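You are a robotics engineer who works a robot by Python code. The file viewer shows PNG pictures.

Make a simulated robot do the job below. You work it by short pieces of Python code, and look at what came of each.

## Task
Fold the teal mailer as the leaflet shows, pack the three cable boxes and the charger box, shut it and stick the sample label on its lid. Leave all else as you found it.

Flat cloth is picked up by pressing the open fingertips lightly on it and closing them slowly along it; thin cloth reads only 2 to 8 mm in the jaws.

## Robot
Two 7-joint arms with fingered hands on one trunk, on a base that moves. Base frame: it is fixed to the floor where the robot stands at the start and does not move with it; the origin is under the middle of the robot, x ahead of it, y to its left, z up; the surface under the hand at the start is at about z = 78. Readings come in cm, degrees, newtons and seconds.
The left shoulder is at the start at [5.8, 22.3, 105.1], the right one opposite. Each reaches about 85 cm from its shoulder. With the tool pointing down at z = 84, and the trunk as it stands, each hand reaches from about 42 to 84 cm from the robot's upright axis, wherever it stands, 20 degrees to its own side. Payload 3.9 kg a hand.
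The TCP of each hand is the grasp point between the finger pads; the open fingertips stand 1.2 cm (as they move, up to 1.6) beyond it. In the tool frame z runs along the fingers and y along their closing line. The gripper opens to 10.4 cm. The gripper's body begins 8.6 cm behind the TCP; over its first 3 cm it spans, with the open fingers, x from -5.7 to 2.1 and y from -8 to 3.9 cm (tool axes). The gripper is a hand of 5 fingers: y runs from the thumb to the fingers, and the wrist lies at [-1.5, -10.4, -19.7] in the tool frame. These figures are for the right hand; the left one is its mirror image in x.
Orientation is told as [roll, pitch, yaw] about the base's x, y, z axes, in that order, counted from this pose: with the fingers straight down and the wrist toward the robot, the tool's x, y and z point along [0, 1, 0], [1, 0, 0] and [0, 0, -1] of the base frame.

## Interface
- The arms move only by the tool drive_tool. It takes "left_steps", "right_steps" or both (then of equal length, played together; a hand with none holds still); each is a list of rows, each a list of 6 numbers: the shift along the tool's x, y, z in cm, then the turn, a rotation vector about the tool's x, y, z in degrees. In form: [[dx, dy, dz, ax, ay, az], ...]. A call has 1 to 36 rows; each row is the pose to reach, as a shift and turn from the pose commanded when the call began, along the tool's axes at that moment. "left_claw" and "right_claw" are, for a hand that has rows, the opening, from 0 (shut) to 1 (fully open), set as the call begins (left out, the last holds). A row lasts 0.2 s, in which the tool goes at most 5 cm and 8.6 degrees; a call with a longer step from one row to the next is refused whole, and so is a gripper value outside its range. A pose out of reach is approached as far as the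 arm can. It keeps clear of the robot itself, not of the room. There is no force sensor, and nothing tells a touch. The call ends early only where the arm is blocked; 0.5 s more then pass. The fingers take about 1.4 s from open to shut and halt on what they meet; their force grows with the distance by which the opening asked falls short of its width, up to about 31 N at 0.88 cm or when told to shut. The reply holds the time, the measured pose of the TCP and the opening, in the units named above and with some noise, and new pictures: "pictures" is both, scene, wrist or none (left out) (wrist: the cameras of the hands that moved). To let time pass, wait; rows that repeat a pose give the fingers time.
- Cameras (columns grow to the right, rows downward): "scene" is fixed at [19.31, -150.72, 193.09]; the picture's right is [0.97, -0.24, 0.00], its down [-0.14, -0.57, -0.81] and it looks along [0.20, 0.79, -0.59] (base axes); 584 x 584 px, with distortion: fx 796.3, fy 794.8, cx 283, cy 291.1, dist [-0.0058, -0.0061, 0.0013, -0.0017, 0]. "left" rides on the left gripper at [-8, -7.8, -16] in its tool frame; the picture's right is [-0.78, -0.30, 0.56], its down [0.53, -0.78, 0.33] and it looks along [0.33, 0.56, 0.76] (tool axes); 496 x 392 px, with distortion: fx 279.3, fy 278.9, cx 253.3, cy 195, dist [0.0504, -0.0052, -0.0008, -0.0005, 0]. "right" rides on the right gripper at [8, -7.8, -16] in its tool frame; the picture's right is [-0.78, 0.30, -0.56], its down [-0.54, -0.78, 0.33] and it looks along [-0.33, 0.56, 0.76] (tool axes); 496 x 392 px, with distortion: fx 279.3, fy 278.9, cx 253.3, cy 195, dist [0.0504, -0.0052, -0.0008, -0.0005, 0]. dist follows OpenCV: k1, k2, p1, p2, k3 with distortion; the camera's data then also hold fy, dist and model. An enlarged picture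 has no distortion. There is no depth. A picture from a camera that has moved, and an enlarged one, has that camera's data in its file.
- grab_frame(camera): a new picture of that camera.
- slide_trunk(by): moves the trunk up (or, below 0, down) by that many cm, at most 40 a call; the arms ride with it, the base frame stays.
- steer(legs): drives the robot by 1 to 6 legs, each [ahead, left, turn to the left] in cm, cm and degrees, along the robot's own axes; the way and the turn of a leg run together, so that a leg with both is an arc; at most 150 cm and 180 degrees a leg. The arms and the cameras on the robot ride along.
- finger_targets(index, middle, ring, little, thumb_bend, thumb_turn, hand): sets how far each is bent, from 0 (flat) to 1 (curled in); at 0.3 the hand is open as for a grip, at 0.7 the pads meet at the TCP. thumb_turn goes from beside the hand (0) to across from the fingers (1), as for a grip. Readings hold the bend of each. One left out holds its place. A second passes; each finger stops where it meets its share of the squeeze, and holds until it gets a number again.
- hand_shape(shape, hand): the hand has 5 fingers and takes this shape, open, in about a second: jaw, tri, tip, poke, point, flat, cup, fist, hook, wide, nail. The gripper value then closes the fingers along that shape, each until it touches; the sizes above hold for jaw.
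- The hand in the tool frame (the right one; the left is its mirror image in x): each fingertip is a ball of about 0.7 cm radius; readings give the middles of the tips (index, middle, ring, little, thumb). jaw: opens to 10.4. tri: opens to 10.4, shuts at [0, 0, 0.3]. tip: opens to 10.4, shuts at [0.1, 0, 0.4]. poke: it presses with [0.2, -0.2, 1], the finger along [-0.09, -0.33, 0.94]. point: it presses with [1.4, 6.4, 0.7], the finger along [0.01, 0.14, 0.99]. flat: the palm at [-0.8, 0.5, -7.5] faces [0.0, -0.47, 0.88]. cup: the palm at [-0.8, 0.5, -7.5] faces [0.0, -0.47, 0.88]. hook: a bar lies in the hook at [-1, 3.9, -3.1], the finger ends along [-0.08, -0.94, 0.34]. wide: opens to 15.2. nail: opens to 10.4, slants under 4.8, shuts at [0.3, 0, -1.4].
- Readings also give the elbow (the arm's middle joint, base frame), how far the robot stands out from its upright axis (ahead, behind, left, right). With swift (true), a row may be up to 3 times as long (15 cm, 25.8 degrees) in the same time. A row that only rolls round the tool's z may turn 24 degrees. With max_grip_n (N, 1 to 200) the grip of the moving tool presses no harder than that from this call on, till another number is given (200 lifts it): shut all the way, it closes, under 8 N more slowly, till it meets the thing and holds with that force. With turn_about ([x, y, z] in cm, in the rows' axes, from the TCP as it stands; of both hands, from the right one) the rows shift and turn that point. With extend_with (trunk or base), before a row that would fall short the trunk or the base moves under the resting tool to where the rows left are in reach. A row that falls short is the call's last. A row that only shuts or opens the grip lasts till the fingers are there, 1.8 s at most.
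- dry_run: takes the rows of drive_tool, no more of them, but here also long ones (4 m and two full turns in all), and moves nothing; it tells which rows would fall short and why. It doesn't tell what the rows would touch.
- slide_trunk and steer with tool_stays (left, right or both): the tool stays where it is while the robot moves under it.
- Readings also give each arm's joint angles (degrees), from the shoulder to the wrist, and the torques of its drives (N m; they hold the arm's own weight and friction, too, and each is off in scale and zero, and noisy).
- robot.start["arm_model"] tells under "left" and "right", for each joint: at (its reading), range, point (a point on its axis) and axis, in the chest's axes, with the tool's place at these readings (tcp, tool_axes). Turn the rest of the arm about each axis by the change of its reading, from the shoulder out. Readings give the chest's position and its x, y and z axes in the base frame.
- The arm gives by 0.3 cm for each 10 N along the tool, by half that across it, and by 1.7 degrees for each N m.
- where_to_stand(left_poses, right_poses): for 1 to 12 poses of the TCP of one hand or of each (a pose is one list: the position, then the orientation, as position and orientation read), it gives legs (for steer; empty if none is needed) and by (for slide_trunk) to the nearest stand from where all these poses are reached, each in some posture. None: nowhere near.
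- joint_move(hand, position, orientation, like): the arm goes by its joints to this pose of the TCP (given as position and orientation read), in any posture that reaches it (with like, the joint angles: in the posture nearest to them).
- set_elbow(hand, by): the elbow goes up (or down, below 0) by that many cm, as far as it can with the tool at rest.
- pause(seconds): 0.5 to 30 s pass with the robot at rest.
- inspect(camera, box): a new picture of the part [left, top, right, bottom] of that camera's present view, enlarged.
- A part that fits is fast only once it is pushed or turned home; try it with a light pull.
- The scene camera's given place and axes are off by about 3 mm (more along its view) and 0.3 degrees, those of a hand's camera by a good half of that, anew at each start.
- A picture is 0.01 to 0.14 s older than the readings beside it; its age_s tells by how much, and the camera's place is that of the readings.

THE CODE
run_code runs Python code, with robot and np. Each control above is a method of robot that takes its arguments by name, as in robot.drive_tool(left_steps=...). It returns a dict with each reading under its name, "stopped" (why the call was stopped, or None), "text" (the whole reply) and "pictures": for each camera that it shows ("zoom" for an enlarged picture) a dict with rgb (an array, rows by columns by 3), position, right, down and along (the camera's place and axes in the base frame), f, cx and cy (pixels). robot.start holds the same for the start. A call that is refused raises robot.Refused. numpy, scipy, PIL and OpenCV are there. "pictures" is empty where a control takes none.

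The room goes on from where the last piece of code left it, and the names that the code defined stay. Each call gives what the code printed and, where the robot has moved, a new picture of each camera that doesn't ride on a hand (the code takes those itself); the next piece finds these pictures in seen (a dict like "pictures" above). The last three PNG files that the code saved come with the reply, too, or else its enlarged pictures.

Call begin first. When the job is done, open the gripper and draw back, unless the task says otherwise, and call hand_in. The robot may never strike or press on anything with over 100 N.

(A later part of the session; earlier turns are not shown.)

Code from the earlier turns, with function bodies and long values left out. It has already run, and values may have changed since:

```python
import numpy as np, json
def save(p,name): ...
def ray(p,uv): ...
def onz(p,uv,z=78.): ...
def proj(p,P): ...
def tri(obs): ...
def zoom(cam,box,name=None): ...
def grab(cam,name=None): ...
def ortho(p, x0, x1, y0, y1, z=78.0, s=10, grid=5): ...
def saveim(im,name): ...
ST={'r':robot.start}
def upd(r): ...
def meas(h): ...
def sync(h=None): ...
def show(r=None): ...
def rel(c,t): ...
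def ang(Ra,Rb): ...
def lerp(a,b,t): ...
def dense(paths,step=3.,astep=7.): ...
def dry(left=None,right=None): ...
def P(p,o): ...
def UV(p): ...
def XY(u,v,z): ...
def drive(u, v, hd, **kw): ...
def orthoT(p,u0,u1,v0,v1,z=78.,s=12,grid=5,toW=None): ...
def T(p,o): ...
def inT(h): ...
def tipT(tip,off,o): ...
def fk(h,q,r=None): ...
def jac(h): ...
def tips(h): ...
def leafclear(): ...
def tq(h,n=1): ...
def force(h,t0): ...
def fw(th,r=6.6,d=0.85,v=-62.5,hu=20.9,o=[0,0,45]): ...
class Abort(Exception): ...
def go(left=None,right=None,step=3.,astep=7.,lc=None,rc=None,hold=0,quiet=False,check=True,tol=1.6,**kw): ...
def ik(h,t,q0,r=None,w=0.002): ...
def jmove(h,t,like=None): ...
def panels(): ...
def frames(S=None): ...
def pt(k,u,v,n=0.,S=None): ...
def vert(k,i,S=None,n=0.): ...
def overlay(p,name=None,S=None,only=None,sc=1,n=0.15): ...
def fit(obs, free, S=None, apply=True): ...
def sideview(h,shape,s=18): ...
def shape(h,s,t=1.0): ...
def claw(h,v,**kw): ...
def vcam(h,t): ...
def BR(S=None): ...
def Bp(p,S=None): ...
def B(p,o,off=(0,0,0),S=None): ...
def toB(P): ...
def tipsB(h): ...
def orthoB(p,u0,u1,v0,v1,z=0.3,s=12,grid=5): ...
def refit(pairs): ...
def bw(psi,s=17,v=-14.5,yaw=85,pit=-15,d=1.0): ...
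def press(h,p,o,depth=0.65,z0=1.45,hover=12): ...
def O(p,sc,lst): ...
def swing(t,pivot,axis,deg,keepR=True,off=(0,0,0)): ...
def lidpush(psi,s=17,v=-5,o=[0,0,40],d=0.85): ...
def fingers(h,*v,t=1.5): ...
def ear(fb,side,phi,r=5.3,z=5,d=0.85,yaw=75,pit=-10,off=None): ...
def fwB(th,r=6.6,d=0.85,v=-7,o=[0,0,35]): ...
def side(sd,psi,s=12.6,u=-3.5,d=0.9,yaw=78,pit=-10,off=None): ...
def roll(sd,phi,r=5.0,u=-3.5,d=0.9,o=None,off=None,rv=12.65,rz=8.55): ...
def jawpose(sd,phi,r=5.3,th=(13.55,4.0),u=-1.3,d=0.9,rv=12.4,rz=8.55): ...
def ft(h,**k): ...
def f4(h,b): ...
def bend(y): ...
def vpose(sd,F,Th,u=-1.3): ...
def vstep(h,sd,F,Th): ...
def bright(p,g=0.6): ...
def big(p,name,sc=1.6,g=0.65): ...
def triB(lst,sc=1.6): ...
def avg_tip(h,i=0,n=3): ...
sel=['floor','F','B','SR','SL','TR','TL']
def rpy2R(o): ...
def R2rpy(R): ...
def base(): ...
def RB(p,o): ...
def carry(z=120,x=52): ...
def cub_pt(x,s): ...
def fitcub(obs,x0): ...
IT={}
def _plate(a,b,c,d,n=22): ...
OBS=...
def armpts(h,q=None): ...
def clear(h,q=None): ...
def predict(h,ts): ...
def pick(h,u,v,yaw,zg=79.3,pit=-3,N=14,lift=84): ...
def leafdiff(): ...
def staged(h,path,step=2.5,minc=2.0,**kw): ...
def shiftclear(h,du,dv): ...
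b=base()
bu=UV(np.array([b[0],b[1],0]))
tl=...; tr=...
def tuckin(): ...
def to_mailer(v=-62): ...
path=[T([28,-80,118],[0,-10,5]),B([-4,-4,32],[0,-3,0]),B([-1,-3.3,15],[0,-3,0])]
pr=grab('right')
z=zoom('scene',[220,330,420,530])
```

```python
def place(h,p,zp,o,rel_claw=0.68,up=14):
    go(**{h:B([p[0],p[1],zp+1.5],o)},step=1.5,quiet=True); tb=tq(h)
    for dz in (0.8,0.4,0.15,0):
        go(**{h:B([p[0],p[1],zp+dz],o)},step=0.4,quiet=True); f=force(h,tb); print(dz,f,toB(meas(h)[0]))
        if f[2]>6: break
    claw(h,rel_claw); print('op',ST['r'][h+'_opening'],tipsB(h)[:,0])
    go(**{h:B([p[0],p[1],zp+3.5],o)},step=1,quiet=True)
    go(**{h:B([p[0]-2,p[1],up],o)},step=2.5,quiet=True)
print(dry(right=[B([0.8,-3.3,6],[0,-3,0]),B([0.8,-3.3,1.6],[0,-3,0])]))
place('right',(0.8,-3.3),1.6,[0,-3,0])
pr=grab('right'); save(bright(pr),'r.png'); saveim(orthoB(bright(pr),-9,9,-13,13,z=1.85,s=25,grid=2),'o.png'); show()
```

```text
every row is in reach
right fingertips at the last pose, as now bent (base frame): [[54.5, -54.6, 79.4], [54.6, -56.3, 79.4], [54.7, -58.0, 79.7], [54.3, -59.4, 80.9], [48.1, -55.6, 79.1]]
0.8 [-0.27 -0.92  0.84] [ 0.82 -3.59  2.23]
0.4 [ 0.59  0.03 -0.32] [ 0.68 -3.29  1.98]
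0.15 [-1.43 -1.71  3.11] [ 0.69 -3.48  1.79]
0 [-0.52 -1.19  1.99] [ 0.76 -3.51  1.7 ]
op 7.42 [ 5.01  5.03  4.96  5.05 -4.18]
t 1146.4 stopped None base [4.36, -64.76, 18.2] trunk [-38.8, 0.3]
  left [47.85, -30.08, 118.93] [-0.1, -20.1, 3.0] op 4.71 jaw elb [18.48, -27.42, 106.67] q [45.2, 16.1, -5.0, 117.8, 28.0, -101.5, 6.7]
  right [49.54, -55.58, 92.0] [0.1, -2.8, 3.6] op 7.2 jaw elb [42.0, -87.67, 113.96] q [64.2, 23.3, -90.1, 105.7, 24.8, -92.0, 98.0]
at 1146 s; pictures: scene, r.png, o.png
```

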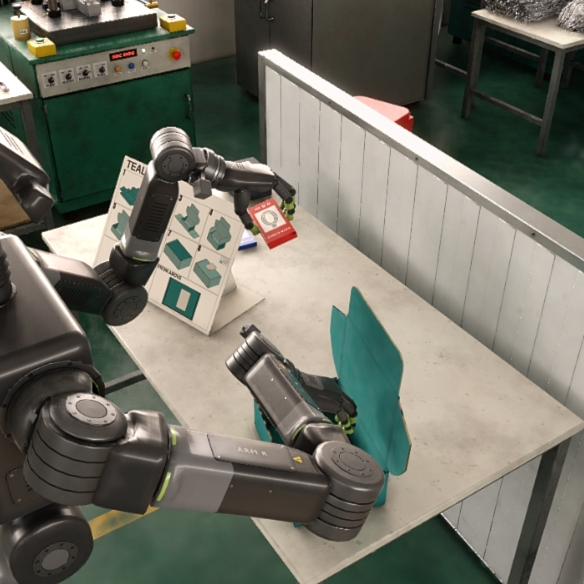

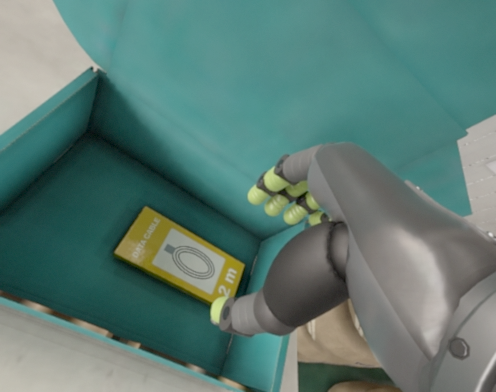

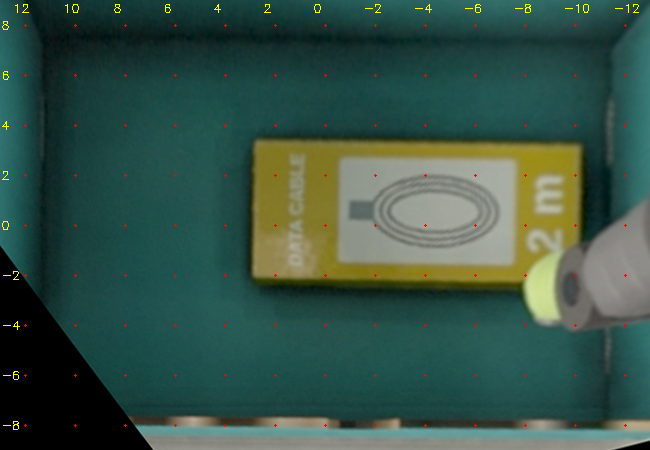

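```python
go(right=[B([-6,-4,30],[0,-5,5]),T([28,-88,117],[0,-20,15])],step=3)
path=[T([29,-47,117],[0,-8,-15]),B([-4,-1,32],[0,-2,0]),B([-1,-3.3,14],[0,-2,0]),B([0.6,-3.3,7],[0,-2,0])]
print(dry(left=path))
staged('left',path)
pl=grab('left'); save(bright(pl),'l.png'); show()
saveim(np.hstack([orthoB(bright(pl),-9,9,-13,13,z=1.85,s=20,grid=2),orthoB(bright(pl),-9,9,-13,13,z=7.3,s=20,grid=2)]),'o.png')
```

```text
right at [ 27.98 -88.37 117.08] [  0.1 -20.1  14.7] err [-0.02 -0.37  0.08] 0.3 deg op 7.2
every row is in reach
left fingertips at the last pose, as now bent (base frame): [[54.2, -55.8, 84.6], [54.1, -54.2, 84.6], [54.1, -52.4, 85.0], [55.2, -50.8, 86.3], [47.9, -55.6, 84.5]]
left (array([ 28.89, -47.03, 116.74]), array([  0.1,  -8. , -15.1])) {'leaf': 30.8, 'wall': 46.5, 'disp': 78.3} [  9.1  -28.71 108.56]
left (array([ 27.79, -65.24, 109.92]), array([  0.2,  -2. , -14.3])) {'leaf': 31.8, 'wall': 46.8, 'disp': 80.7} [ 14.45 -34.83 113.74]
left (array([ 30.1 , -68.05,  91.99]), array([  0.1,  -1.9, -14.5])) {'leaf': 31.6, 'wall': 46.4, 'disp': 81.7} [ 10.17 -35.25 107.05]
left (array([ 31.59, -68.39,  84.94]), array([  0. ,  -1.9, -14.5])) {'leaf': 32.4, 'wall': 44.7, 'disp': 83.1} [  8.51 -36.46 105.21]
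t 1160.4 stopped None base [4.36, -64.76, 18.2] trunk [-38.8, 0.3]
  left [51.18, -55.28, 84.94] [0.0, -1.9, 3.5] op 4.76 jaw elb [19.36, -32.05, 105.21] q [45.1, 10.9, -73.6, 86.4, 13.0, -69.5, 59.3]
  right [53.87, -75.38, 117.04] [0.2, -20.1, 32.7] op 7.2 jaw elb [30.09, -113.48, 127.19] q [85.3, 78.7, -74.4, 133.4, 56.2, -56.5, 50.2]
at 1160 s; pictures: scene, l.png, o.png
```

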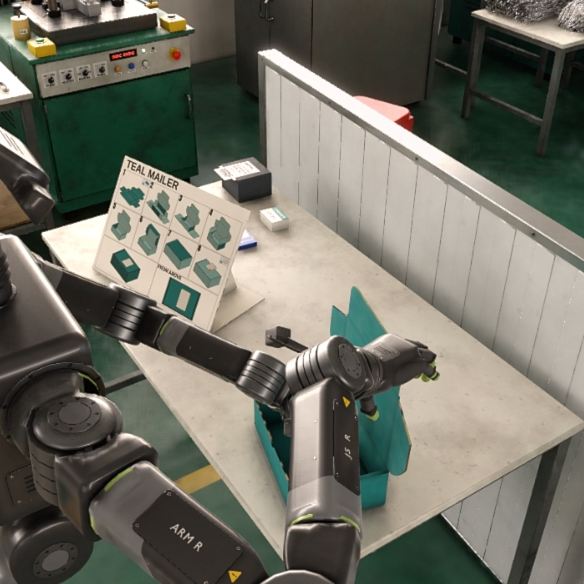

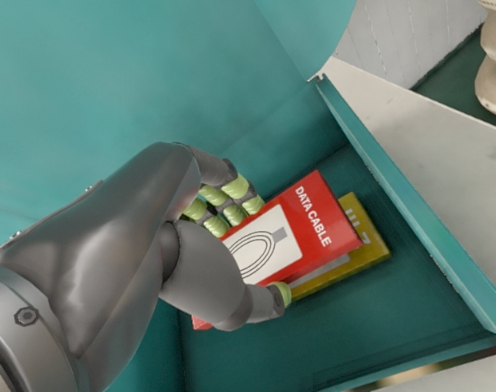

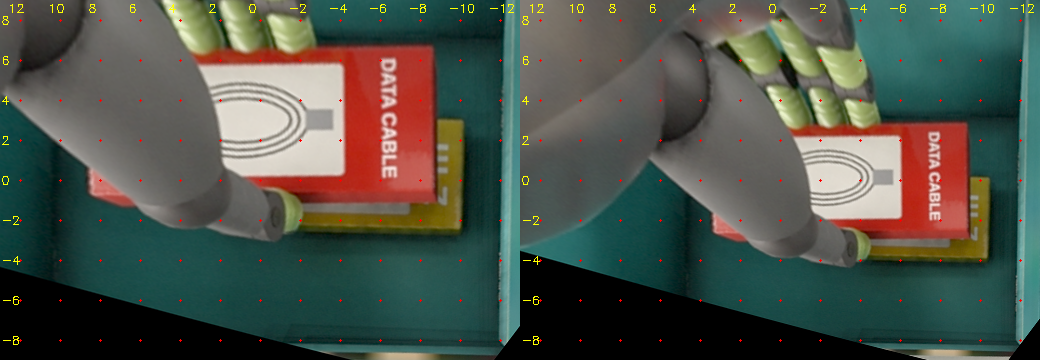

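```python
place('left',(0.7,-3.6),3.1,[0,-2,0])
pl=grab('left'); save(bright(pl),'l.png'); saveim(orthoB(bright(pl),-9,9,-13,13,z=3.4,s=25,grid=2),'o.png')
```

```text
0.8 [ 0.32  0.66 -0.39] [ 0.52 -3.53  3.78]
0.4 [-0.99  1.82  1.2 ] [ 0.71 -3.6   3.39]
0.15 [-0.81  1.59  0.94] [ 0.53 -3.61  3.23]
0 [-0.62  1.41  0.83] [ 0.56 -3.7   3.08]
op 7.17 [ 4.72  4.67  4.8   5.12 -3.84]
at 1168 s; pictures: scene, l.png, o.png
```

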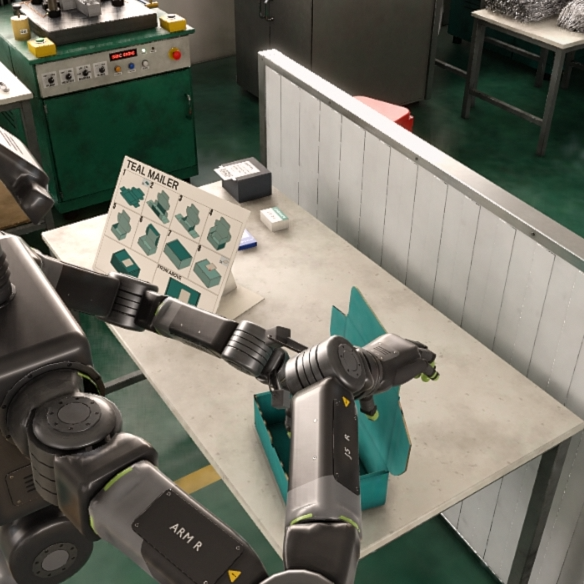

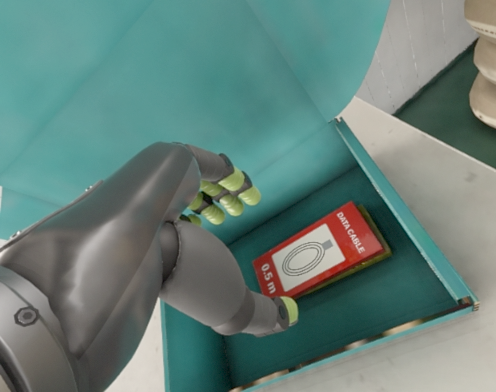

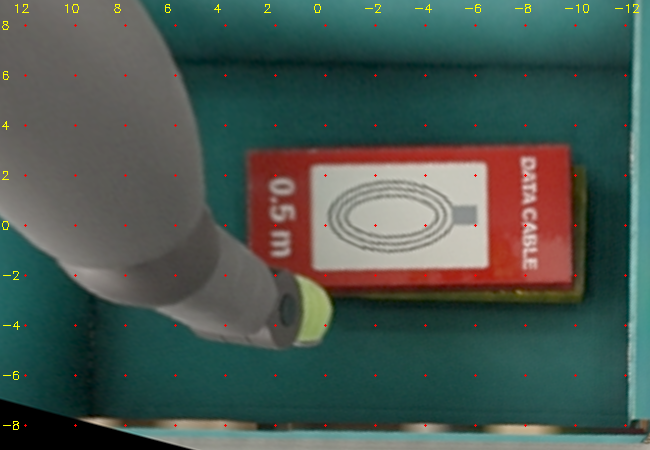

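```python
go(left=[B([-6,-1,31],[0,-2,0]),T([28,-48,118],[0,-15,-15])],step=3,quiet=True)
tl=RB([52,20,119],[0,-20,-15]); tr=RB([52,-20,119],[0,-20,15])
go(left=tl,right=tr); tuckin(); show()
def to_left(u=38,v=100,hd=-84):
    print(shiftclear('left',0,160),shiftclear('right',0,160))
    assert min(shiftclear('left',0,90).values())>4 and min(shiftclear('right',0,120).values())>4
    drive(-16,20,18); drive(-16,97,18); drive(u,v,hd)
to_left()
print(clear('left'),clear('right'),leafdiff())
```

```text
left at [ 36.05 -42.89 118.92] [ -0.1 -20.  -14.6] err [-0.01 -0.13 -0.08] 0.2 deg op 7.17
  right at [ 36.33 -82.82 118.98] [  0.2 -19.8  15.2] err [ 0.12 -0.06 -0.02] 0.3 deg op 7.2
[58.2, 30.3, 31.9, 50.1] [7.17, 7.2]
t 1177.0 stopped None base [4.36, -64.76, 18.2] trunk [-38.8, 0.3]
  left [47.57, -29.57, 118.92] [-0.1, -20.0, 3.4] op 7.17 jaw elb [20.17, -31.81, 105.71] q [44.8, 7.6, 1.9, 118.2, 20.8, -105.9, -2.4]
  right [60.09, -67.61, 118.86] [0.3, -19.8, 33.2] op 7.2 jaw elb [38.94, -98.16, 112.94] q [52.0, 39.0, -24.5, 117.4, 43.5, -86.5, 27.1]
{'leaf': 15.9, 'wall': 40.7, 'disp': 45.0} {'leaf': 16.1, 'wall': 40.4, 'disp': 44.8}
base UV [-15.95  19.66] 18.2 None [58.2, 30.3, 31.9, 50.2]
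base UV [-15.2   97.05] 17.7 None [58.2, 30.3, 31.8, 50.3]
base UV [ 37.98 100.11] -83.5 None [58.2, 30.3, 31.9, 50.2]
{'leaf': 27.4, 'wall': 22.9, 'disp': 31.4} {'leaf': 41.0, 'wall': 67.3, 'disp': 70.0} [0. 0.]
at 1195 s; pictures: scene
```

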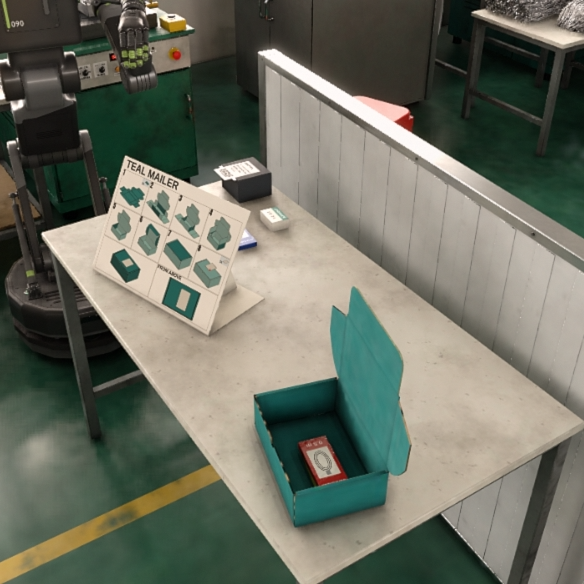

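```python
u,v,yw=IT['ch'][:3]; o=[0,-2,yw-90]
t=T([u-4,v+14,103],o); print(dry(left=t,right=RB([38,-40,112],[0,-3,-10]))); predict('left',t)
go(left=t,right=RB([38,-40,112],[0,-3,-10]),lc=1.0,rc=1.0); print(UV(np.array(ST['r']['left_elbow'])),clear('left'),shiftclear('left',0,-14),shiftclear('right',0,-14))
if min(shiftclear('left',0,-14).values())>3:
    drive(38,86.5,base()[2]); print(inT('left'),clear('left'))
    r=upd(robot.slide_trunk(by=-12)); sync(); print(inT('left'),clear('left'),clear('right'),UV(np.array(ST['r']['left_elbow'])))
    predict('left',[T([u,v,86],o),T([u,v,80],o)]); print(dry(left=[T([u,v,86],o),T([u,v,80],o)]))
pl=grab('left','l.png')
```

```text
every row is in reach
left fingertips at the last pose, as now bent (base frame): [[55.8, 43.2, 102.9], [57.5, 43.6, 102.9], [59.1, 43.8, 103.2], [60.5, 44.4, 104.5], [54.6, 51.7, 102.6]]
right fingertips at the last pose, as now bent (base frame): [[-30.0, 60.5, 111.7], [-31.6, 60.6, 111.7], [-33.3, 60.7, 112.1], [-34.8, 60.8, 113.4], [-30.0, 69.1, 111.3]]
  pred left [ 55.  21.   7.  57.  15. -76. -12.] err 0.00 {'leaf': 29.6, 'wall': 7.2, 'disp': 17.7} elb [ 66.    66.94 111.77]
  left at [ 67.34  28.15 103.21] [  0.1  -1.9 -95.8] err [-0.1   0.25  0.21] 0.3 deg op 9.54
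  right at [ -8.89  71.02 111.93] [  -0.1   -3.2 -111.4] err [-0.09  0.17 -0.07] 0.2 deg op 9.81
[ 67.76  67.18 111.7 ] {'leaf': 29.7, 'wall': 7.1, 'disp': 18.1} {'leaf': 25.7, 'wall': 7.0, 'disp': 18.1} {'leaf': 53.1, 'wall': 71.7, 'disp': 77.5}
base UV [37.72 86.93] -83.4 None [72.4, 30.2, 50.1, 60.1]
(array([ 67.51,  14.36, 103.02]), array([ -0.1,  -1.8, -95.6])) {'leaf': 25.8, 'wall': 7.0, 'disp': 20.7}
(array([67.62, 14.51, 91.14]), array([ -0.1,  -1.9, -95.6])) {'leaf': 21.7, 'wall': 6.8, 'disp': 10.4} {'leaf': 49.2, 'wall': 70.3, 'disp': 71.5} [68.63 53.34 98.57]
  pred left [ 53.  29.   2.  54.  26. -69. -13.] err 0.00 {'leaf': 24.9, 'wall': 4.1, 'disp': 7.8} elb [69.79 53.97 98.19]
  pred left [ 50.  27.   2.  48.  26. -61. -16.] err 0.00 {'leaf': 25.6, 'wall': 4.1, 'disp': 6.0} elb [69.15 54.64 96.85]
every row is in reach
left fingertips at the last pose, as now bent (base frame): [[64.3, 29.4, 79.9], [66.0, 29.7, 79.8], [67.7, 30.0, 80.1], [69.0, 30.7, 82.1], [62.4, 41.0, 79.6]]
at 1203 s; pictures: scene, l.png
```

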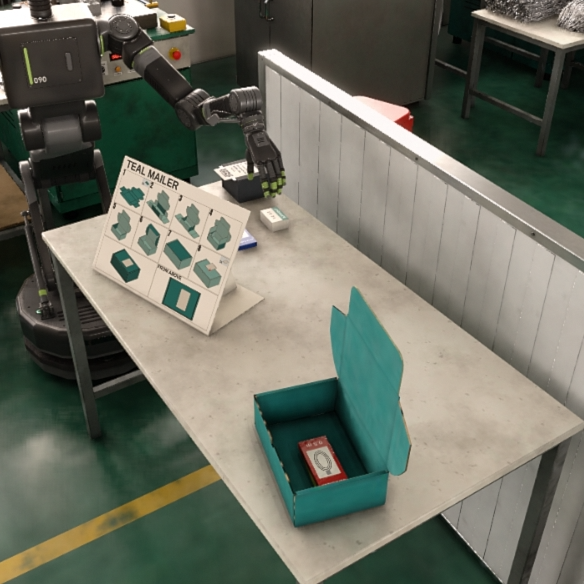

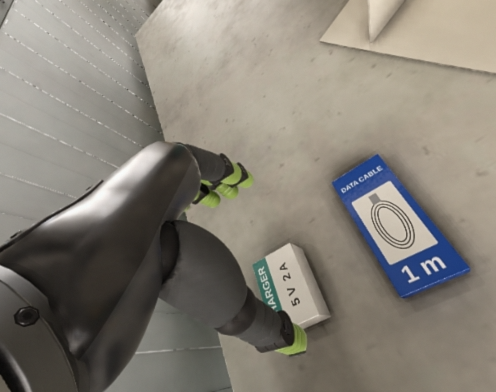

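```python
saveim(orthoT(pl,54,80,3,24,z=81.05,s=22,grid=2),'o.png')
go(left=T([71.1,13.9,86],o),step=2); print(clear('left'),tips('left'))
z=zoom('scene',[230,165,320,255],'z.png')
```

```text
left at [71.06 13.88 86.09] [ -0.1  -1.8 -95.6] err [-0.04 -0.02  0.09] 0.2 deg op 9.54
{'leaf': 24.5, 'wall': 4.5, 'disp': 7.8} [[69.87  8.02 85.96]
 [71.58  7.93 85.88]
 [73.21  7.6  86.17]
 [74.78  7.92 88.12]
 [71.65 19.69 85.78]]
at 1206 s; pictures: scene, o.png, z.png
```

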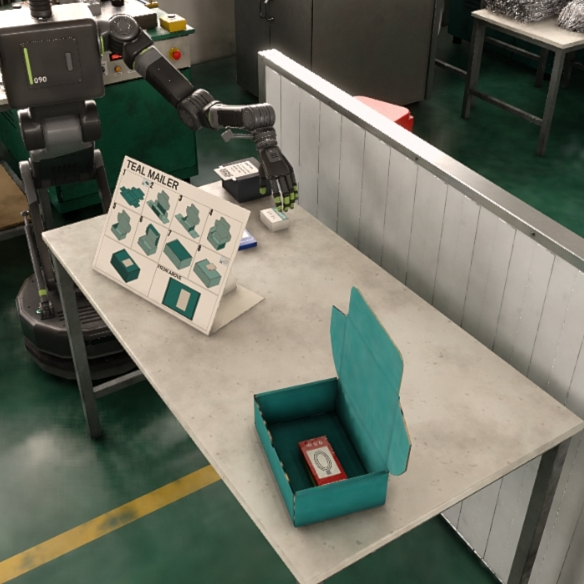

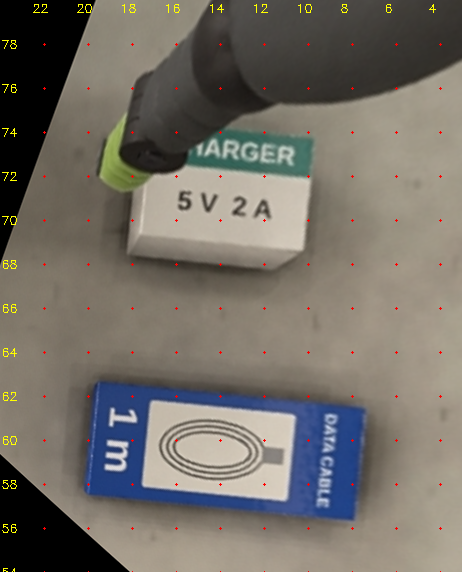

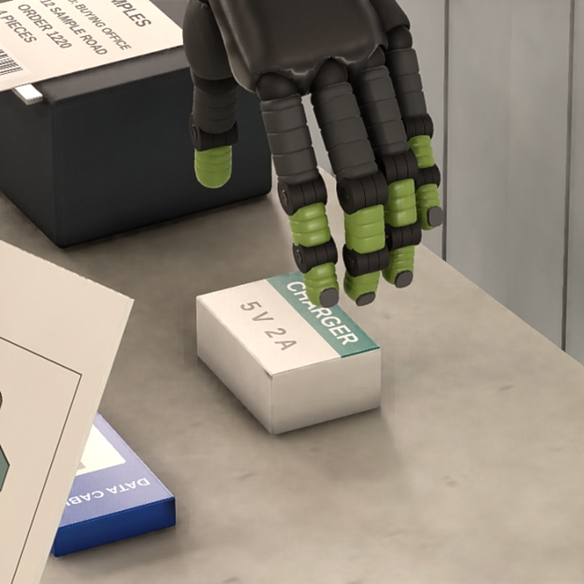

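```python
go(left=T([71.2,13.65,84],o),step=1.5,quiet=True)
pick('left',71.2,13.65,-95.5,zg=79.6,pit=-2,N=14,lift=86)
print(clear('left'))
pl=grab('left','l.png')
go(left=T([66,14.5,91],o),step=2,quiet=True)
r=upd(robot.slide_trunk(by=12)); sync(); print(inT('left'),clear('left'),shiftclear('left',0,14))
drive(38,99,base()[2]); print(inT('left'),clear('left'),ST['r']['left_opening'])
```

```text
80.0 [0.08 1.21 0.58] [79.88 79.8  80.09 82.04 79.7 ]
79.6 [-0.31 -0.74 -0.7 ] [79.41 79.33 79.62 81.57 79.23]
79.6 [-0.55  0.06 -0.38] [79.4  79.32 79.61 81.56 79.22]
op 7.18 [-0.12  1.5   0.04] [79.25 79.25 79.58 81.   79.12]
op 7.07 [0.42, 0.42, 0.43, 0.47, 0.44, 0.99]
{'leaf': 24.6, 'wall': 4.4, 'disp': 8.0}
(array([ 65.91,  14.44, 102.86]), array([ -0.2,  -2.1, -95.7])) {'leaf': 24.3, 'wall': 7.5, 'disp': 20.6} {'leaf': 24.3, 'wall': 7.5, 'disp': 17.8}
base UV [38.45 98.86] -83.3 None [72.2, 30.3, 48.4, 60.1]
(array([ 66.19,  26.51, 102.92]), array([  0.2,  -2.1, -95.6])) {'leaf': 28.0, 'wall': 7.3, 'disp': 18.0} 7.06
at 1221 s; pictures: scene, l.png
```

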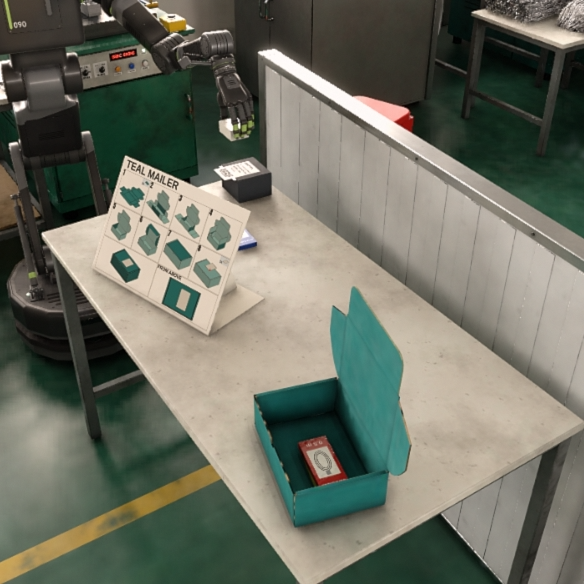

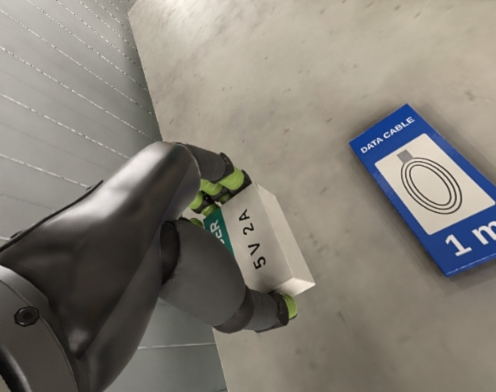

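```python
o=[0,-2,-90]
path=[T([54,34,98],o),T([49,36,86],o)]
print(dry(left=path+[T([49,36,79.6],o)]))
staged('left',path)
go(left=T([49,36,81],o),step=1.5,quiet=True); tb=tq('left')
go(left=T([49,36,79.55],o),step=0.4,quiet=True); print(force('left',tb))
claw('left',1.0)
go(left=T([49,36,86],o),step=1.5,quiet=True)
pl=grab('left','l.png'); saveim(orthoT(pl,39,60,25,46,z=81.05,s=25,grid=2),'o.png')
staged('left',[T([56,48,108],[0,-5,-100])])
```

```text
every row is in reach
left fingertips at the last pose, as now bent (base frame): [[36.3, 45.1, 79.4], [37.9, 45.6, 79.4], [39.4, 46.1, 79.8], [40.7, 47.0, 80.9], [34.3, 53.2, 79.2]]
left (array([54.23, 34.02, 97.97]), array([  0. ,  -2. , -90.1])) {'leaf': 18.9, 'wall': 17.9, 'disp': 17.0} [ 64.11  71.06 103.72]
left (array([49.01, 35.88, 86.07]), array([ -0.1,  -1.9, -90.2])) {'leaf': 14.3, 'wall': 23.6, 'disp': 14.4} [ 62.24  74.93 100.71]
[0.94 1.2  0.1 ]
left (array([ 55.85,  47.89, 108.03]), array([ -0.3,  -5. , -99.8])) {'leaf': 28.5, 'wall': 17.1, 'disp': 25.5} [ 72.57  74.33 103.8 ]
at 1243 s; pictures: scene, l.png, o.png
```

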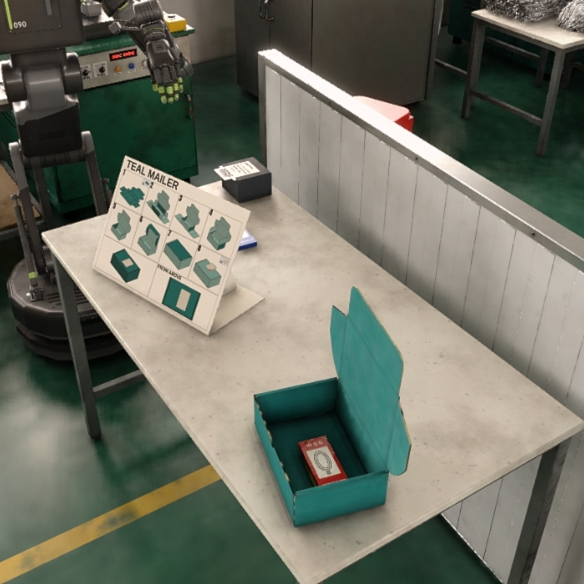

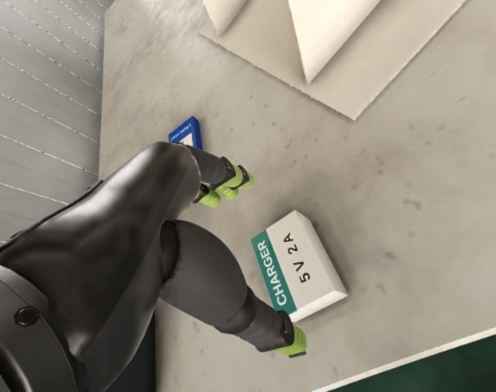

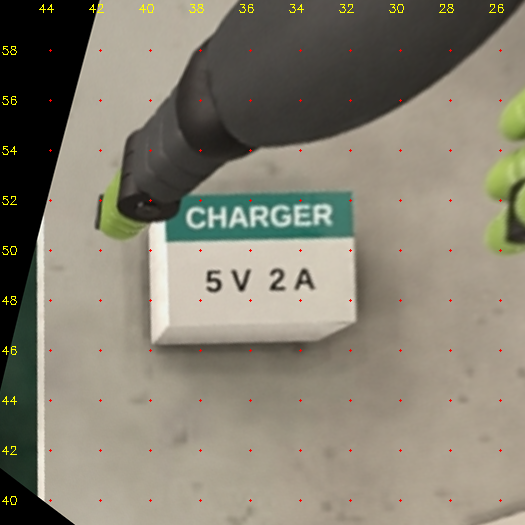

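```python
go(left=RB([45,20,118],[0,-20,-10]),quiet=True)
drive(46,93,-72); print(clear('left'),clear('right'),inT('left'),inT('right'))
o=[0,-2,-89]
path=[T([32,52,106],[0,-2,-80]),T([48,38,96],o),T([50.1,35.55,86],o)]
print(dry(right=path+[T([50.1,35.55,79.6],o)]))
staged('right',path)
pr=grab('right','r.png'); saveim(orthoT(pr,39,60,25,46,z=81.05,s=25,grid=2),'o.png'); print(tips('right'))
```

```text
base UV [45.73 93.02] -72.3 None [51.8, 30.3, 46.0, 60.1]
{'leaf': 40.5, 'wall': 12.3, 'disp': 32.6} {'leaf': 40.6, 'wall': 65.0, 'disp': 68.4} (array([ 66.04,  48.  , 118.07]), array([  -0.1,  -19.9, -100.1])) (array([  5.76,  55.03, 111.87]), array([   0. ,   -3.1, -100.1]))
every row is in reach
right fingertips at the last pose, as now bent (base frame): [[39.0, 43.9, 79.5], [37.5, 43.2, 79.4], [35.9, 42.5, 79.8], [34.3, 42.7, 81.6], [34.7, 54.7, 79.2]]
right (array([ 32.07,  51.82, 105.93]), array([ -0.2,  -2. , -80. ])) {'leaf': 22.5, 'wall': 41.7, 'disp': 41.6} [  6.16  72.02 107.54]
right (array([47.83, 37.8 , 95.92]), array([ -0.2,  -2.2, -89.1])) {'leaf': 13.0, 'wall': 21.8, 'disp': 22.5} [ 22.77  66.11 106.97]
right (array([50.12, 35.34, 85.96]), array([ -0.2,  -2. , -89. ])) {'leaf': 12.1, 'wall': 21.6, 'disp': 16.4} [ 25.76  66.96 106.09]
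[[50.88 29.7  85.9 ]
 [49.17 29.45 85.72]
 [47.41 29.32 86.12]
 [45.89 29.92 87.94]
 [49.99 41.31 85.56]]
at 1260 s; pictures: scene, r.png, o.png
```

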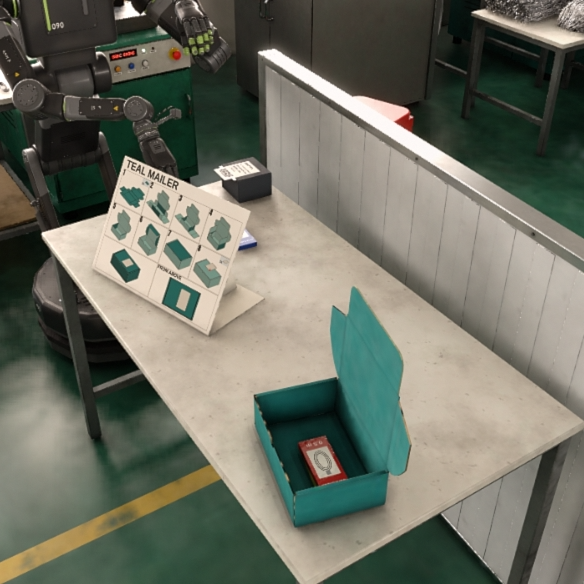

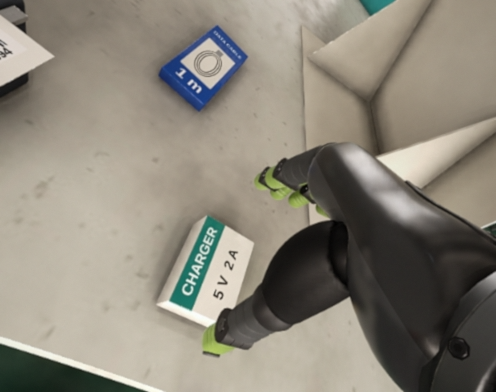

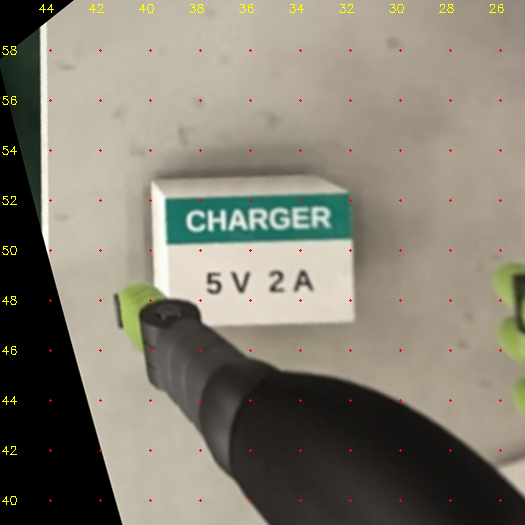

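```python
pick('right',50.1,35.65,-89,zg=79.6,pit=-2,N=14,lift=86)
pr=grab('right','r.png')
staged('right',[T([46,42,98],o),RB([38,-40,112],[0,-3,-10])])
drive(38,101,-84)
u,v,yw=IT['blue'][:3]; ob=[0,-2,yw-180]
t1=T([58,44,108],[0,-2,-145]); t=T([u,v+24,103],ob); print(dry(left=[t1,t])); predict('left',[t1,t]); print(ST['r']['right_opening'])
```

```text
80.0 [-1.8   2.61  2.75] [79.92 79.75 80.15 81.97 79.57]
79.6 [-0.92  2.76  1.65] [79.45 79.27 79.67 81.49 79.11]
79.6 [-1.79  5.07  3.35] [79.47 79.29 79.69 81.51 79.13]
op 8.54 [-2.31  5.42  3.85] [79.32 79.23 79.67 80.87 79.09]
op 8.16 [0.38, 0.45, 0.45, 0.45, 0.4, 0.99]
right (array([45.96, 41.81, 98.07]), array([ -0.1,  -2.1, -89.1])) {'leaf': 14.3, 'wall': 23.8, 'disp': 25.3} [ 16.17  63.43 112.94]
right (array([  5.5 ,  55.12, 111.95]), array([  -0.2,   -3.2, -100.2])) {'leaf': 40.9, 'wall': 65.2, 'disp': 68.6} [ -9.75  92.68 129.5 ]
base UV [ 38.14 101.05] -83.9 None [51.7, 30.4, 45.9, 62.2]
every row is in reach
left fingertips at the last pose, as now bent (base frame): [[39.4, 53.1, 102.9], [39.7, 51.4, 102.8], [39.9, 49.8, 103.2], [40.6, 48.3, 105.1], [51.1, 55.0, 102.7]]
  pred left [ 42.  37.  -6.  91.  64. -95. -27.] err 0.00 {'leaf': 25.3, 'wall': 8.7, 'disp': 25.0} elb [ 74.61  72.73 109.5 ]
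  pred left [  71.   27.  -20.   28.   67. -102.  -92.] err 0.00 {'leaf': 21.4, 'wall': 7.7, 'disp': 19.3} elb [ 67.53  64.71 119.68]
7.94
at 1282 s; pictures: scene, r.png
```

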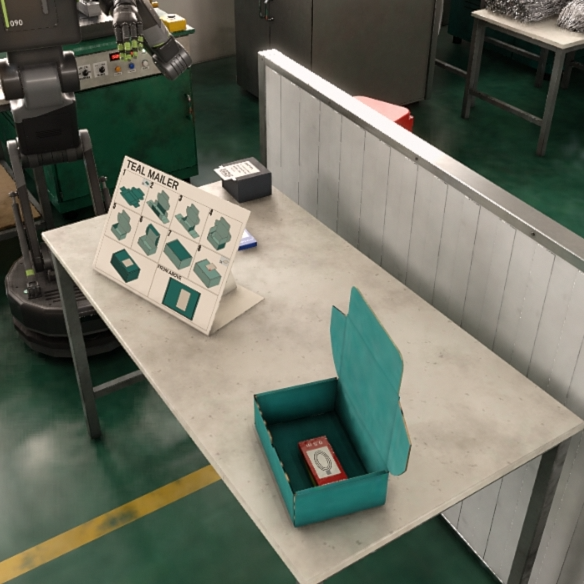

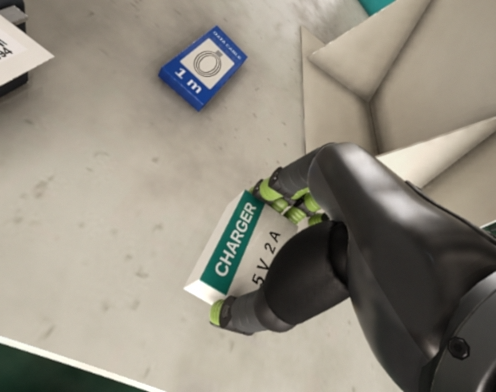

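```python
claw('right',0.0,max_grip_n=16); print(ST['r']['right_opening'],ST['r']['right_bend'],ST['r']['right_fingertips'])
pr=grab('right','r.png')
staged('left',[t1,t],lc=0.74); print(shiftclear('left',0,-24),shiftclear('right',0,-24),ST['r']['left_joint angles'])
if min(shiftclear('left',0,-24).values())>3:
    drive(38,77,base()[2]); print(inT('left'),clear('left'))
    r=upd(robot.slide_trunk(by=-12)); sync(); print(inT('left'),clear('left'),clear('right'),UV(np.array(ST['r']['left_elbow'])))
    predict('left',[T([u,v,86],ob),T([u,v,79.2],ob)]); print(dry(left=[T([u,v,86],ob),T([u,v,79.2],ob)]))
pl=grab('left','l.png'); saveim(orthoT(pl,49,70,3,24,z=79.55,s=22,grid=2),'o.png')
```

```text
7.61 [0.41, 0.45, 0.46, 0.45, 0.42, 0.99] [[0.53, 4.17, 0.61], [-1.17, 3.93, 0.44], [-2.75, 4.0, 0.02], [-4.27, 4.18, -1.13], [0.0, -4.32, 0.35]]
left (array([ 58.2 ,  43.91, 108.06]), array([   0.1,   -2. , -145.1])) {'leaf': 25.6, 'wall': 8.4, 'disp': 25.1} [ 75.95  72.57 110.13]
left (array([ 59.62,  37.08, 103.13]), array([ -0.1,  -2.1, 174.2])) {'leaf': 21.6, 'wall': 7.2, 'disp': 19.4} [ 68.16  64.34 119.49]
{'leaf': 14.2, 'wall': 7.1, 'disp': 19.4} {'leaf': 47.2, 'wall': 67.0, 'disp': 71.9} [70.8, 28.5, -23.0, 29.9, 71.0, -102.0, -90.6]
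base UV [38.22 76.8 ] -83.8 None [64.4, 30.2, 51.1, 62.0]
(array([ 59.48,  13.15, 103.  ]), array([ -0.1,  -1.9, 174.4])) {'leaf': 14.1, 'wall': 7.1, 'disp': 23.5}
(array([59.54, 13.31, 91.18]), array([  0.3,  -1.8, 174.4])) {'leaf': 15.3, 'wall': 6.5, 'disp': 12.1} {'leaf': 42.7, 'wall': 65.8, 'disp': 65.8} [ 68.32  40.13 104.03]
  pred left [  65.   27.  -10.   36.   61. -102.  -92.] err 0.00 {'leaf': 13.2, 'wall': 7.7, 'disp': 10.9} elb [ 67.51  40.72 102.87]
  pred left [  65.   24.  -11.   22.   59.  -94. -103.] err 0.00 {'leaf': 10.5, 'wall': 7.7, 'disp': 8.8} elb [ 66.2   40.35 102.93]
every row is in reach
left fingertips at the last pose, as now bent (base frame): [[47.8, 30.5, 78.9], [48.2, 28.9, 78.9], [48.5, 27.3, 79.3], [48.7, 25.7, 80.7], [56.9, 31.9, 78.6]]
at 1295 s; pictures: scene, r.png, l.png, o.png
```

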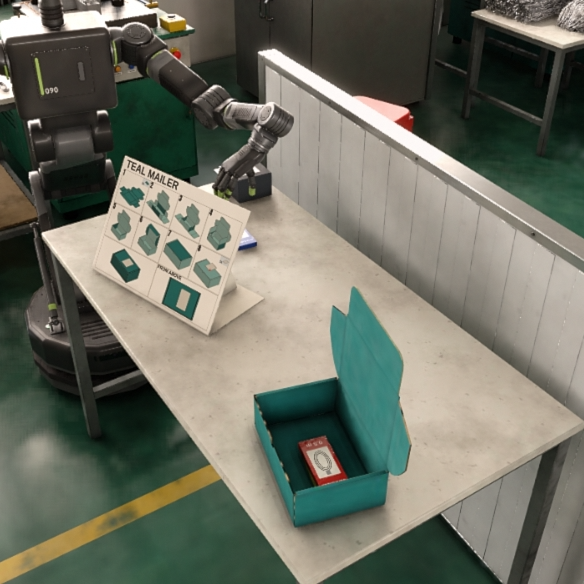

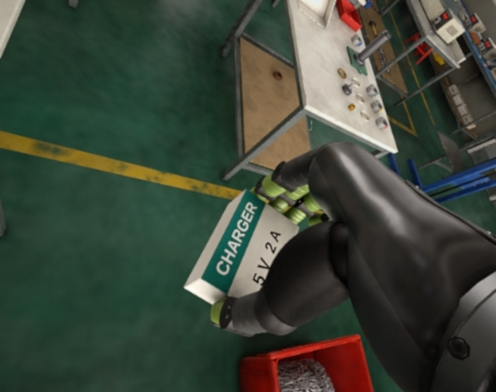

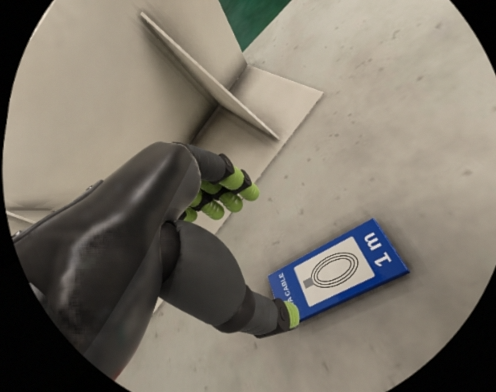

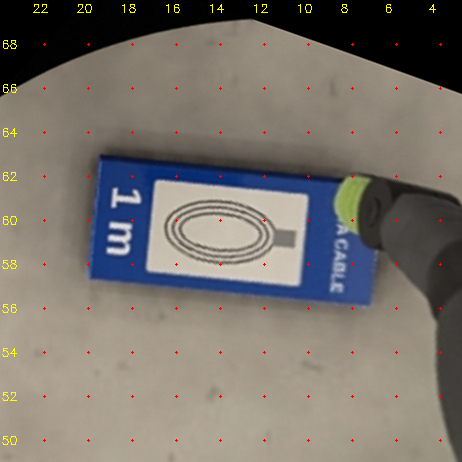

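```python
go(left=T([59.35,13.25,85],ob),step=2); print(clear('left'),ST['r']['left_joint angles'])
pick('left',59.35,13.25,yw-180,zg=79.2,pit=-2,N=14,lift=87)
print(clear('left'),ST['r']['left_joint angles'])
pl=grab('left','l.png')
```

```text
left at [59.22 13.09 84.84] [  0.   -2.  174.4] err [-0.13 -0.16 -0.16] 0.1 deg op 8.01
{'leaf': 12.6, 'wall': 8.0, 'disp': 10.4} [63.6, 26.2, -9.7, 36.1, 60.7, -101.5, -92.9]
80.0 [ 1.28  0.46 -0.34] [79.74 79.56 80.1  81.49 79.44]
79.6 [-0.14 -0.03 -0.93] [79.35 79.17 79.71 81.1  79.05]
79.2 [0.93 0.47 2.79] [79.11 78.93 79.47 80.87 78.84]
op 5.07 [ 1.15 -0.01  2.4 ] [78.95 78.95 79.37 80.51 78.83]
op 4.51 [0.55, 0.55, 0.56, 0.6, 0.51, 1.0]
{'leaf': 13.4, 'wall': 8.0, 'disp': 11.1} [64.9, 26.4, -9.0, 37.5, 60.4, -103.9, -91.0]
at 1304 s; pictures: scene, l.png
```

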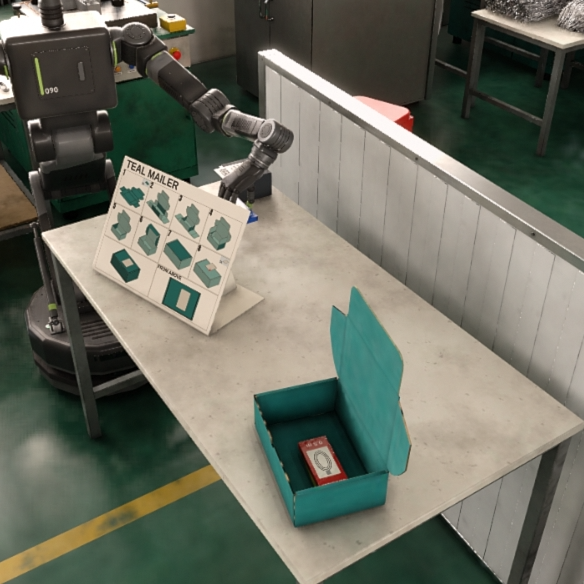

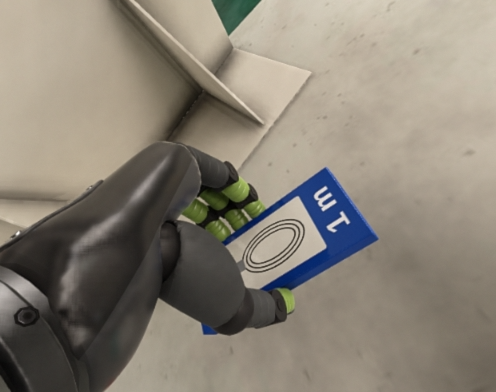

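```python
for i in range(3):
    r=upd(robot.pause(seconds=2)); print(r['left_opening'],r['left_fingertips'])
z=zoom('left',[180,150,400,345],'z.png')
```

```text
4.53 [[-0.53, 2.59, 0.43], [0.92, 2.58, 0.37], [2.7, 2.6, 0.02], [4.27, 2.31, -1.19], [-0.02, -3.83, 0.29]]
4.45 [[-0.55, 2.72, 0.39], [1.08, 2.62, 0.45], [2.8, 2.58, 0.01], [4.27, 2.31, -1.19], [-0.02, -3.83, 0.29]]
4.45 [[-0.55, 2.72, 0.39], [1.08, 2.62, 0.45], [2.85, 2.63, 0.13], [4.27, 2.31, -1.19], [-0.02, -3.83, 0.29]]
at 1310 s; pictures: scene, z.png
```

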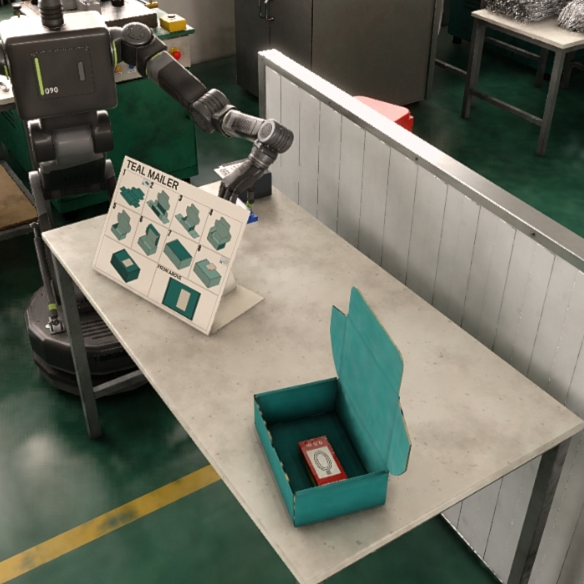

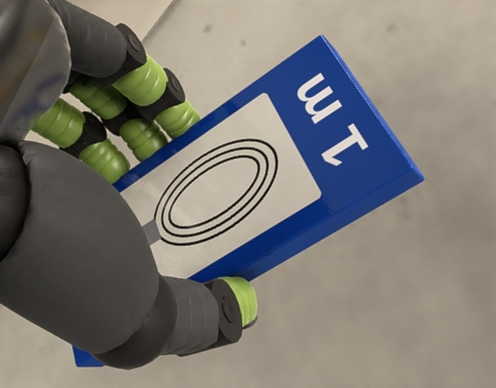

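```python
go(left=T([59.35,14,91],ob),step=2,quiet=True)
r=upd(robot.slide_trunk(by=12)); sync(); print(inT('left'),clear('left'),shiftclear('left',0,27))
assert min(shiftclear('left',0,27).values())>3
drive(38,103,base()[2])
tl=RB([52,20,119],[0,-20,-15]); tr=RB([52,-20,119],[0,-20,15])
staged('left',[T([56,46,109],[0,-2,-145]),tl],step=2)
go(right=tr,step=2,quiet=True); tuckin(); show()
to_mailer()
print([ST['r'][h+'_opening'] for h in ('left','right')],leafdiff())
pl=grab('left','l.png'); pr=grab('right','r.png')
```

```text
(array([ 59.32,  13.83, 102.75]), array([  0. ,  -2.3, 174.2])) {'leaf': 14.2, 'wall': 7.7, 'disp': 23.2} {'leaf': 14.2, 'wall': 7.6, 'disp': 19.3}
base UV [ 37.61 103.  ] -83.8 None [63.7, 30.1, 50.9, 62.1]
left (array([ 55.92,  45.96, 109.15]), array([   0.2,   -2.2, -145. ])) {'leaf': 25.6, 'wall': 11.7, 'disp': 27.1} [ 71.35  73.71 108.72]
left (array([ 46.51,  47.98, 119.08]), array([   0. ,  -19.8, -117. ])) {'leaf': 28.9, 'wall': 20.8, 'disp': 33.2} [ 65.54  71.98 107.64]
[57.8, 30.1, 31.5, 34.0] [4.45, 7.53]
t 1326.8 stopped None base [3.94, 109.57, -83.8] trunk [-39.0, 0.2]
  left [29.48, 59.95, 119.14] [-0.1, -19.8, -99.0] op 4.45 jaw elb [32.88, 87.0, 106.14] q [45.0, 6.9, 2.2, 117.5, 20.8, -105.9, -3.3]
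  right [-10.43, 55.64, 118.93] [-0.1, -19.8, -68.7] op 7.53 jaw elb [-21.58, 81.71, 105.91] q [44.7, 10.7, -0.6, 117.8, 23.8, -104.2, 0.7]
base UV [-15.69  96.74] -83.4 None [57.8, 30.1, 31.4, 34.1]
base UV [-17.14  19.21] 17.3 None [57.8, 30.1, 31.5, 33.9]
{'leaf': 22.1, 'wall': 41.2, 'disp': 45.4} {'leaf': 17.1, 'wall': 41.9, 'disp': 53.9} {'leaf': 16.2, 'wall': 41.2, 'disp': 45.4} {'leaf': 17.1, 'wall': 41.8, 'disp': 53.9} [array([ 35.35,  39.07, 119.15]), array([ 34.78,  -1.12, 119.14])]
base UV [-15.88 -61.59] 17.9 None [57.8, 30.1, 31.5, 34.0]
[4.44, 7.69] [ 0.07 -0.03]
at 1345 s; pictures: scene, l.png, r.png
```

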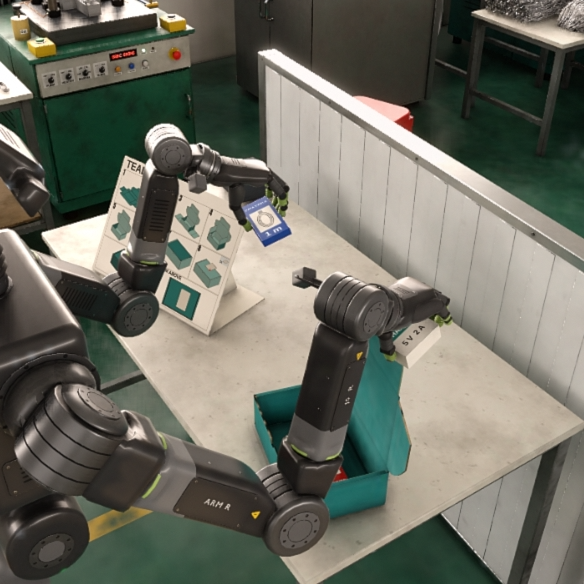

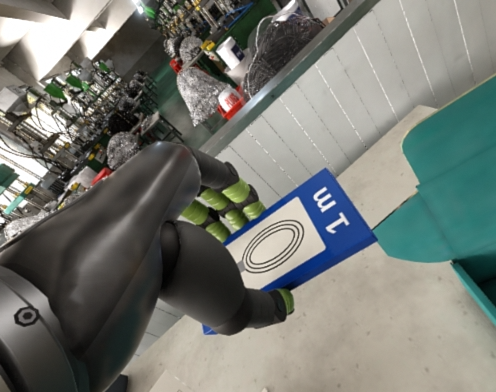

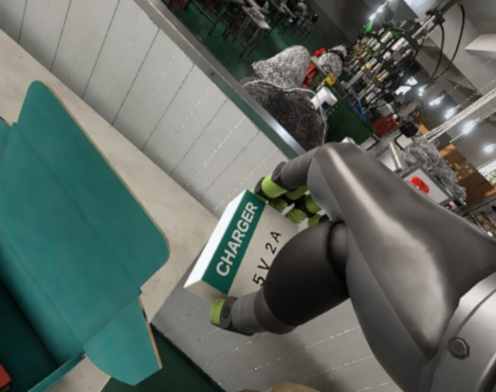

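```python
go(left=T([30,-26,119],[0,-20,-5]),quiet=True); print(clear('left'))
path=[T([28,-76,118],[0,-10,5]),B([-4,3,31],[0,-2,0]),B([-1,7.2,15],[0,-2,0])]
print(dry(right=path+[B([0.3,7.2,1.8],[0,-2,0])]))
go(right=path,step=2.5)
pr=grab('right'); overlay(bright(pr),'or.png',sc=2,only=sel); show()
saveim(orthoB(bright(pr),-9,9,-5,15,z=15+1.45,s=25,grid=2),'o.png')
```

```text
{'leaf': 23.0, 'wall': 46.9, 'disp': 70.2}
every row is in reach
right fingertips at the last pose, as now bent (base frame): [[54.5, -44.2, 79.3], [54.3, -45.8, 79.6], [54.4, -47.4, 79.9], [54.8, -49.0, 81.2], [46.1, -45.1, 79.4]]
  right at [ 32.73 -57.84  92.95] [ -0.2  -2.1 -14. ] err [-0.09  0.04 -0.1 ] 0.4 deg op 7.42
t 1351.3 stopped None base [3.93, -63.48, 17.9] trunk [-38.9, 0.2]
  left [36.58, -15.43, 119.01] [-0.1, -19.9, 12.9] op 4.45 jaw elb [7.4, -18.71, 107.03] q [33.8, 35.1, 15.1, 123.7, 43.2, -101.9, 6.4]
  right [49.0, -44.9, 92.95] [-0.2, -2.1, 4.0] op 7.42 jaw elb [41.08, -77.83, 114.24] q [66.0, 7.8, -88.2, 89.0, 27.3, -91.9, 95.3]
at 1351 s; pictures: scene, or.png, o.png
```

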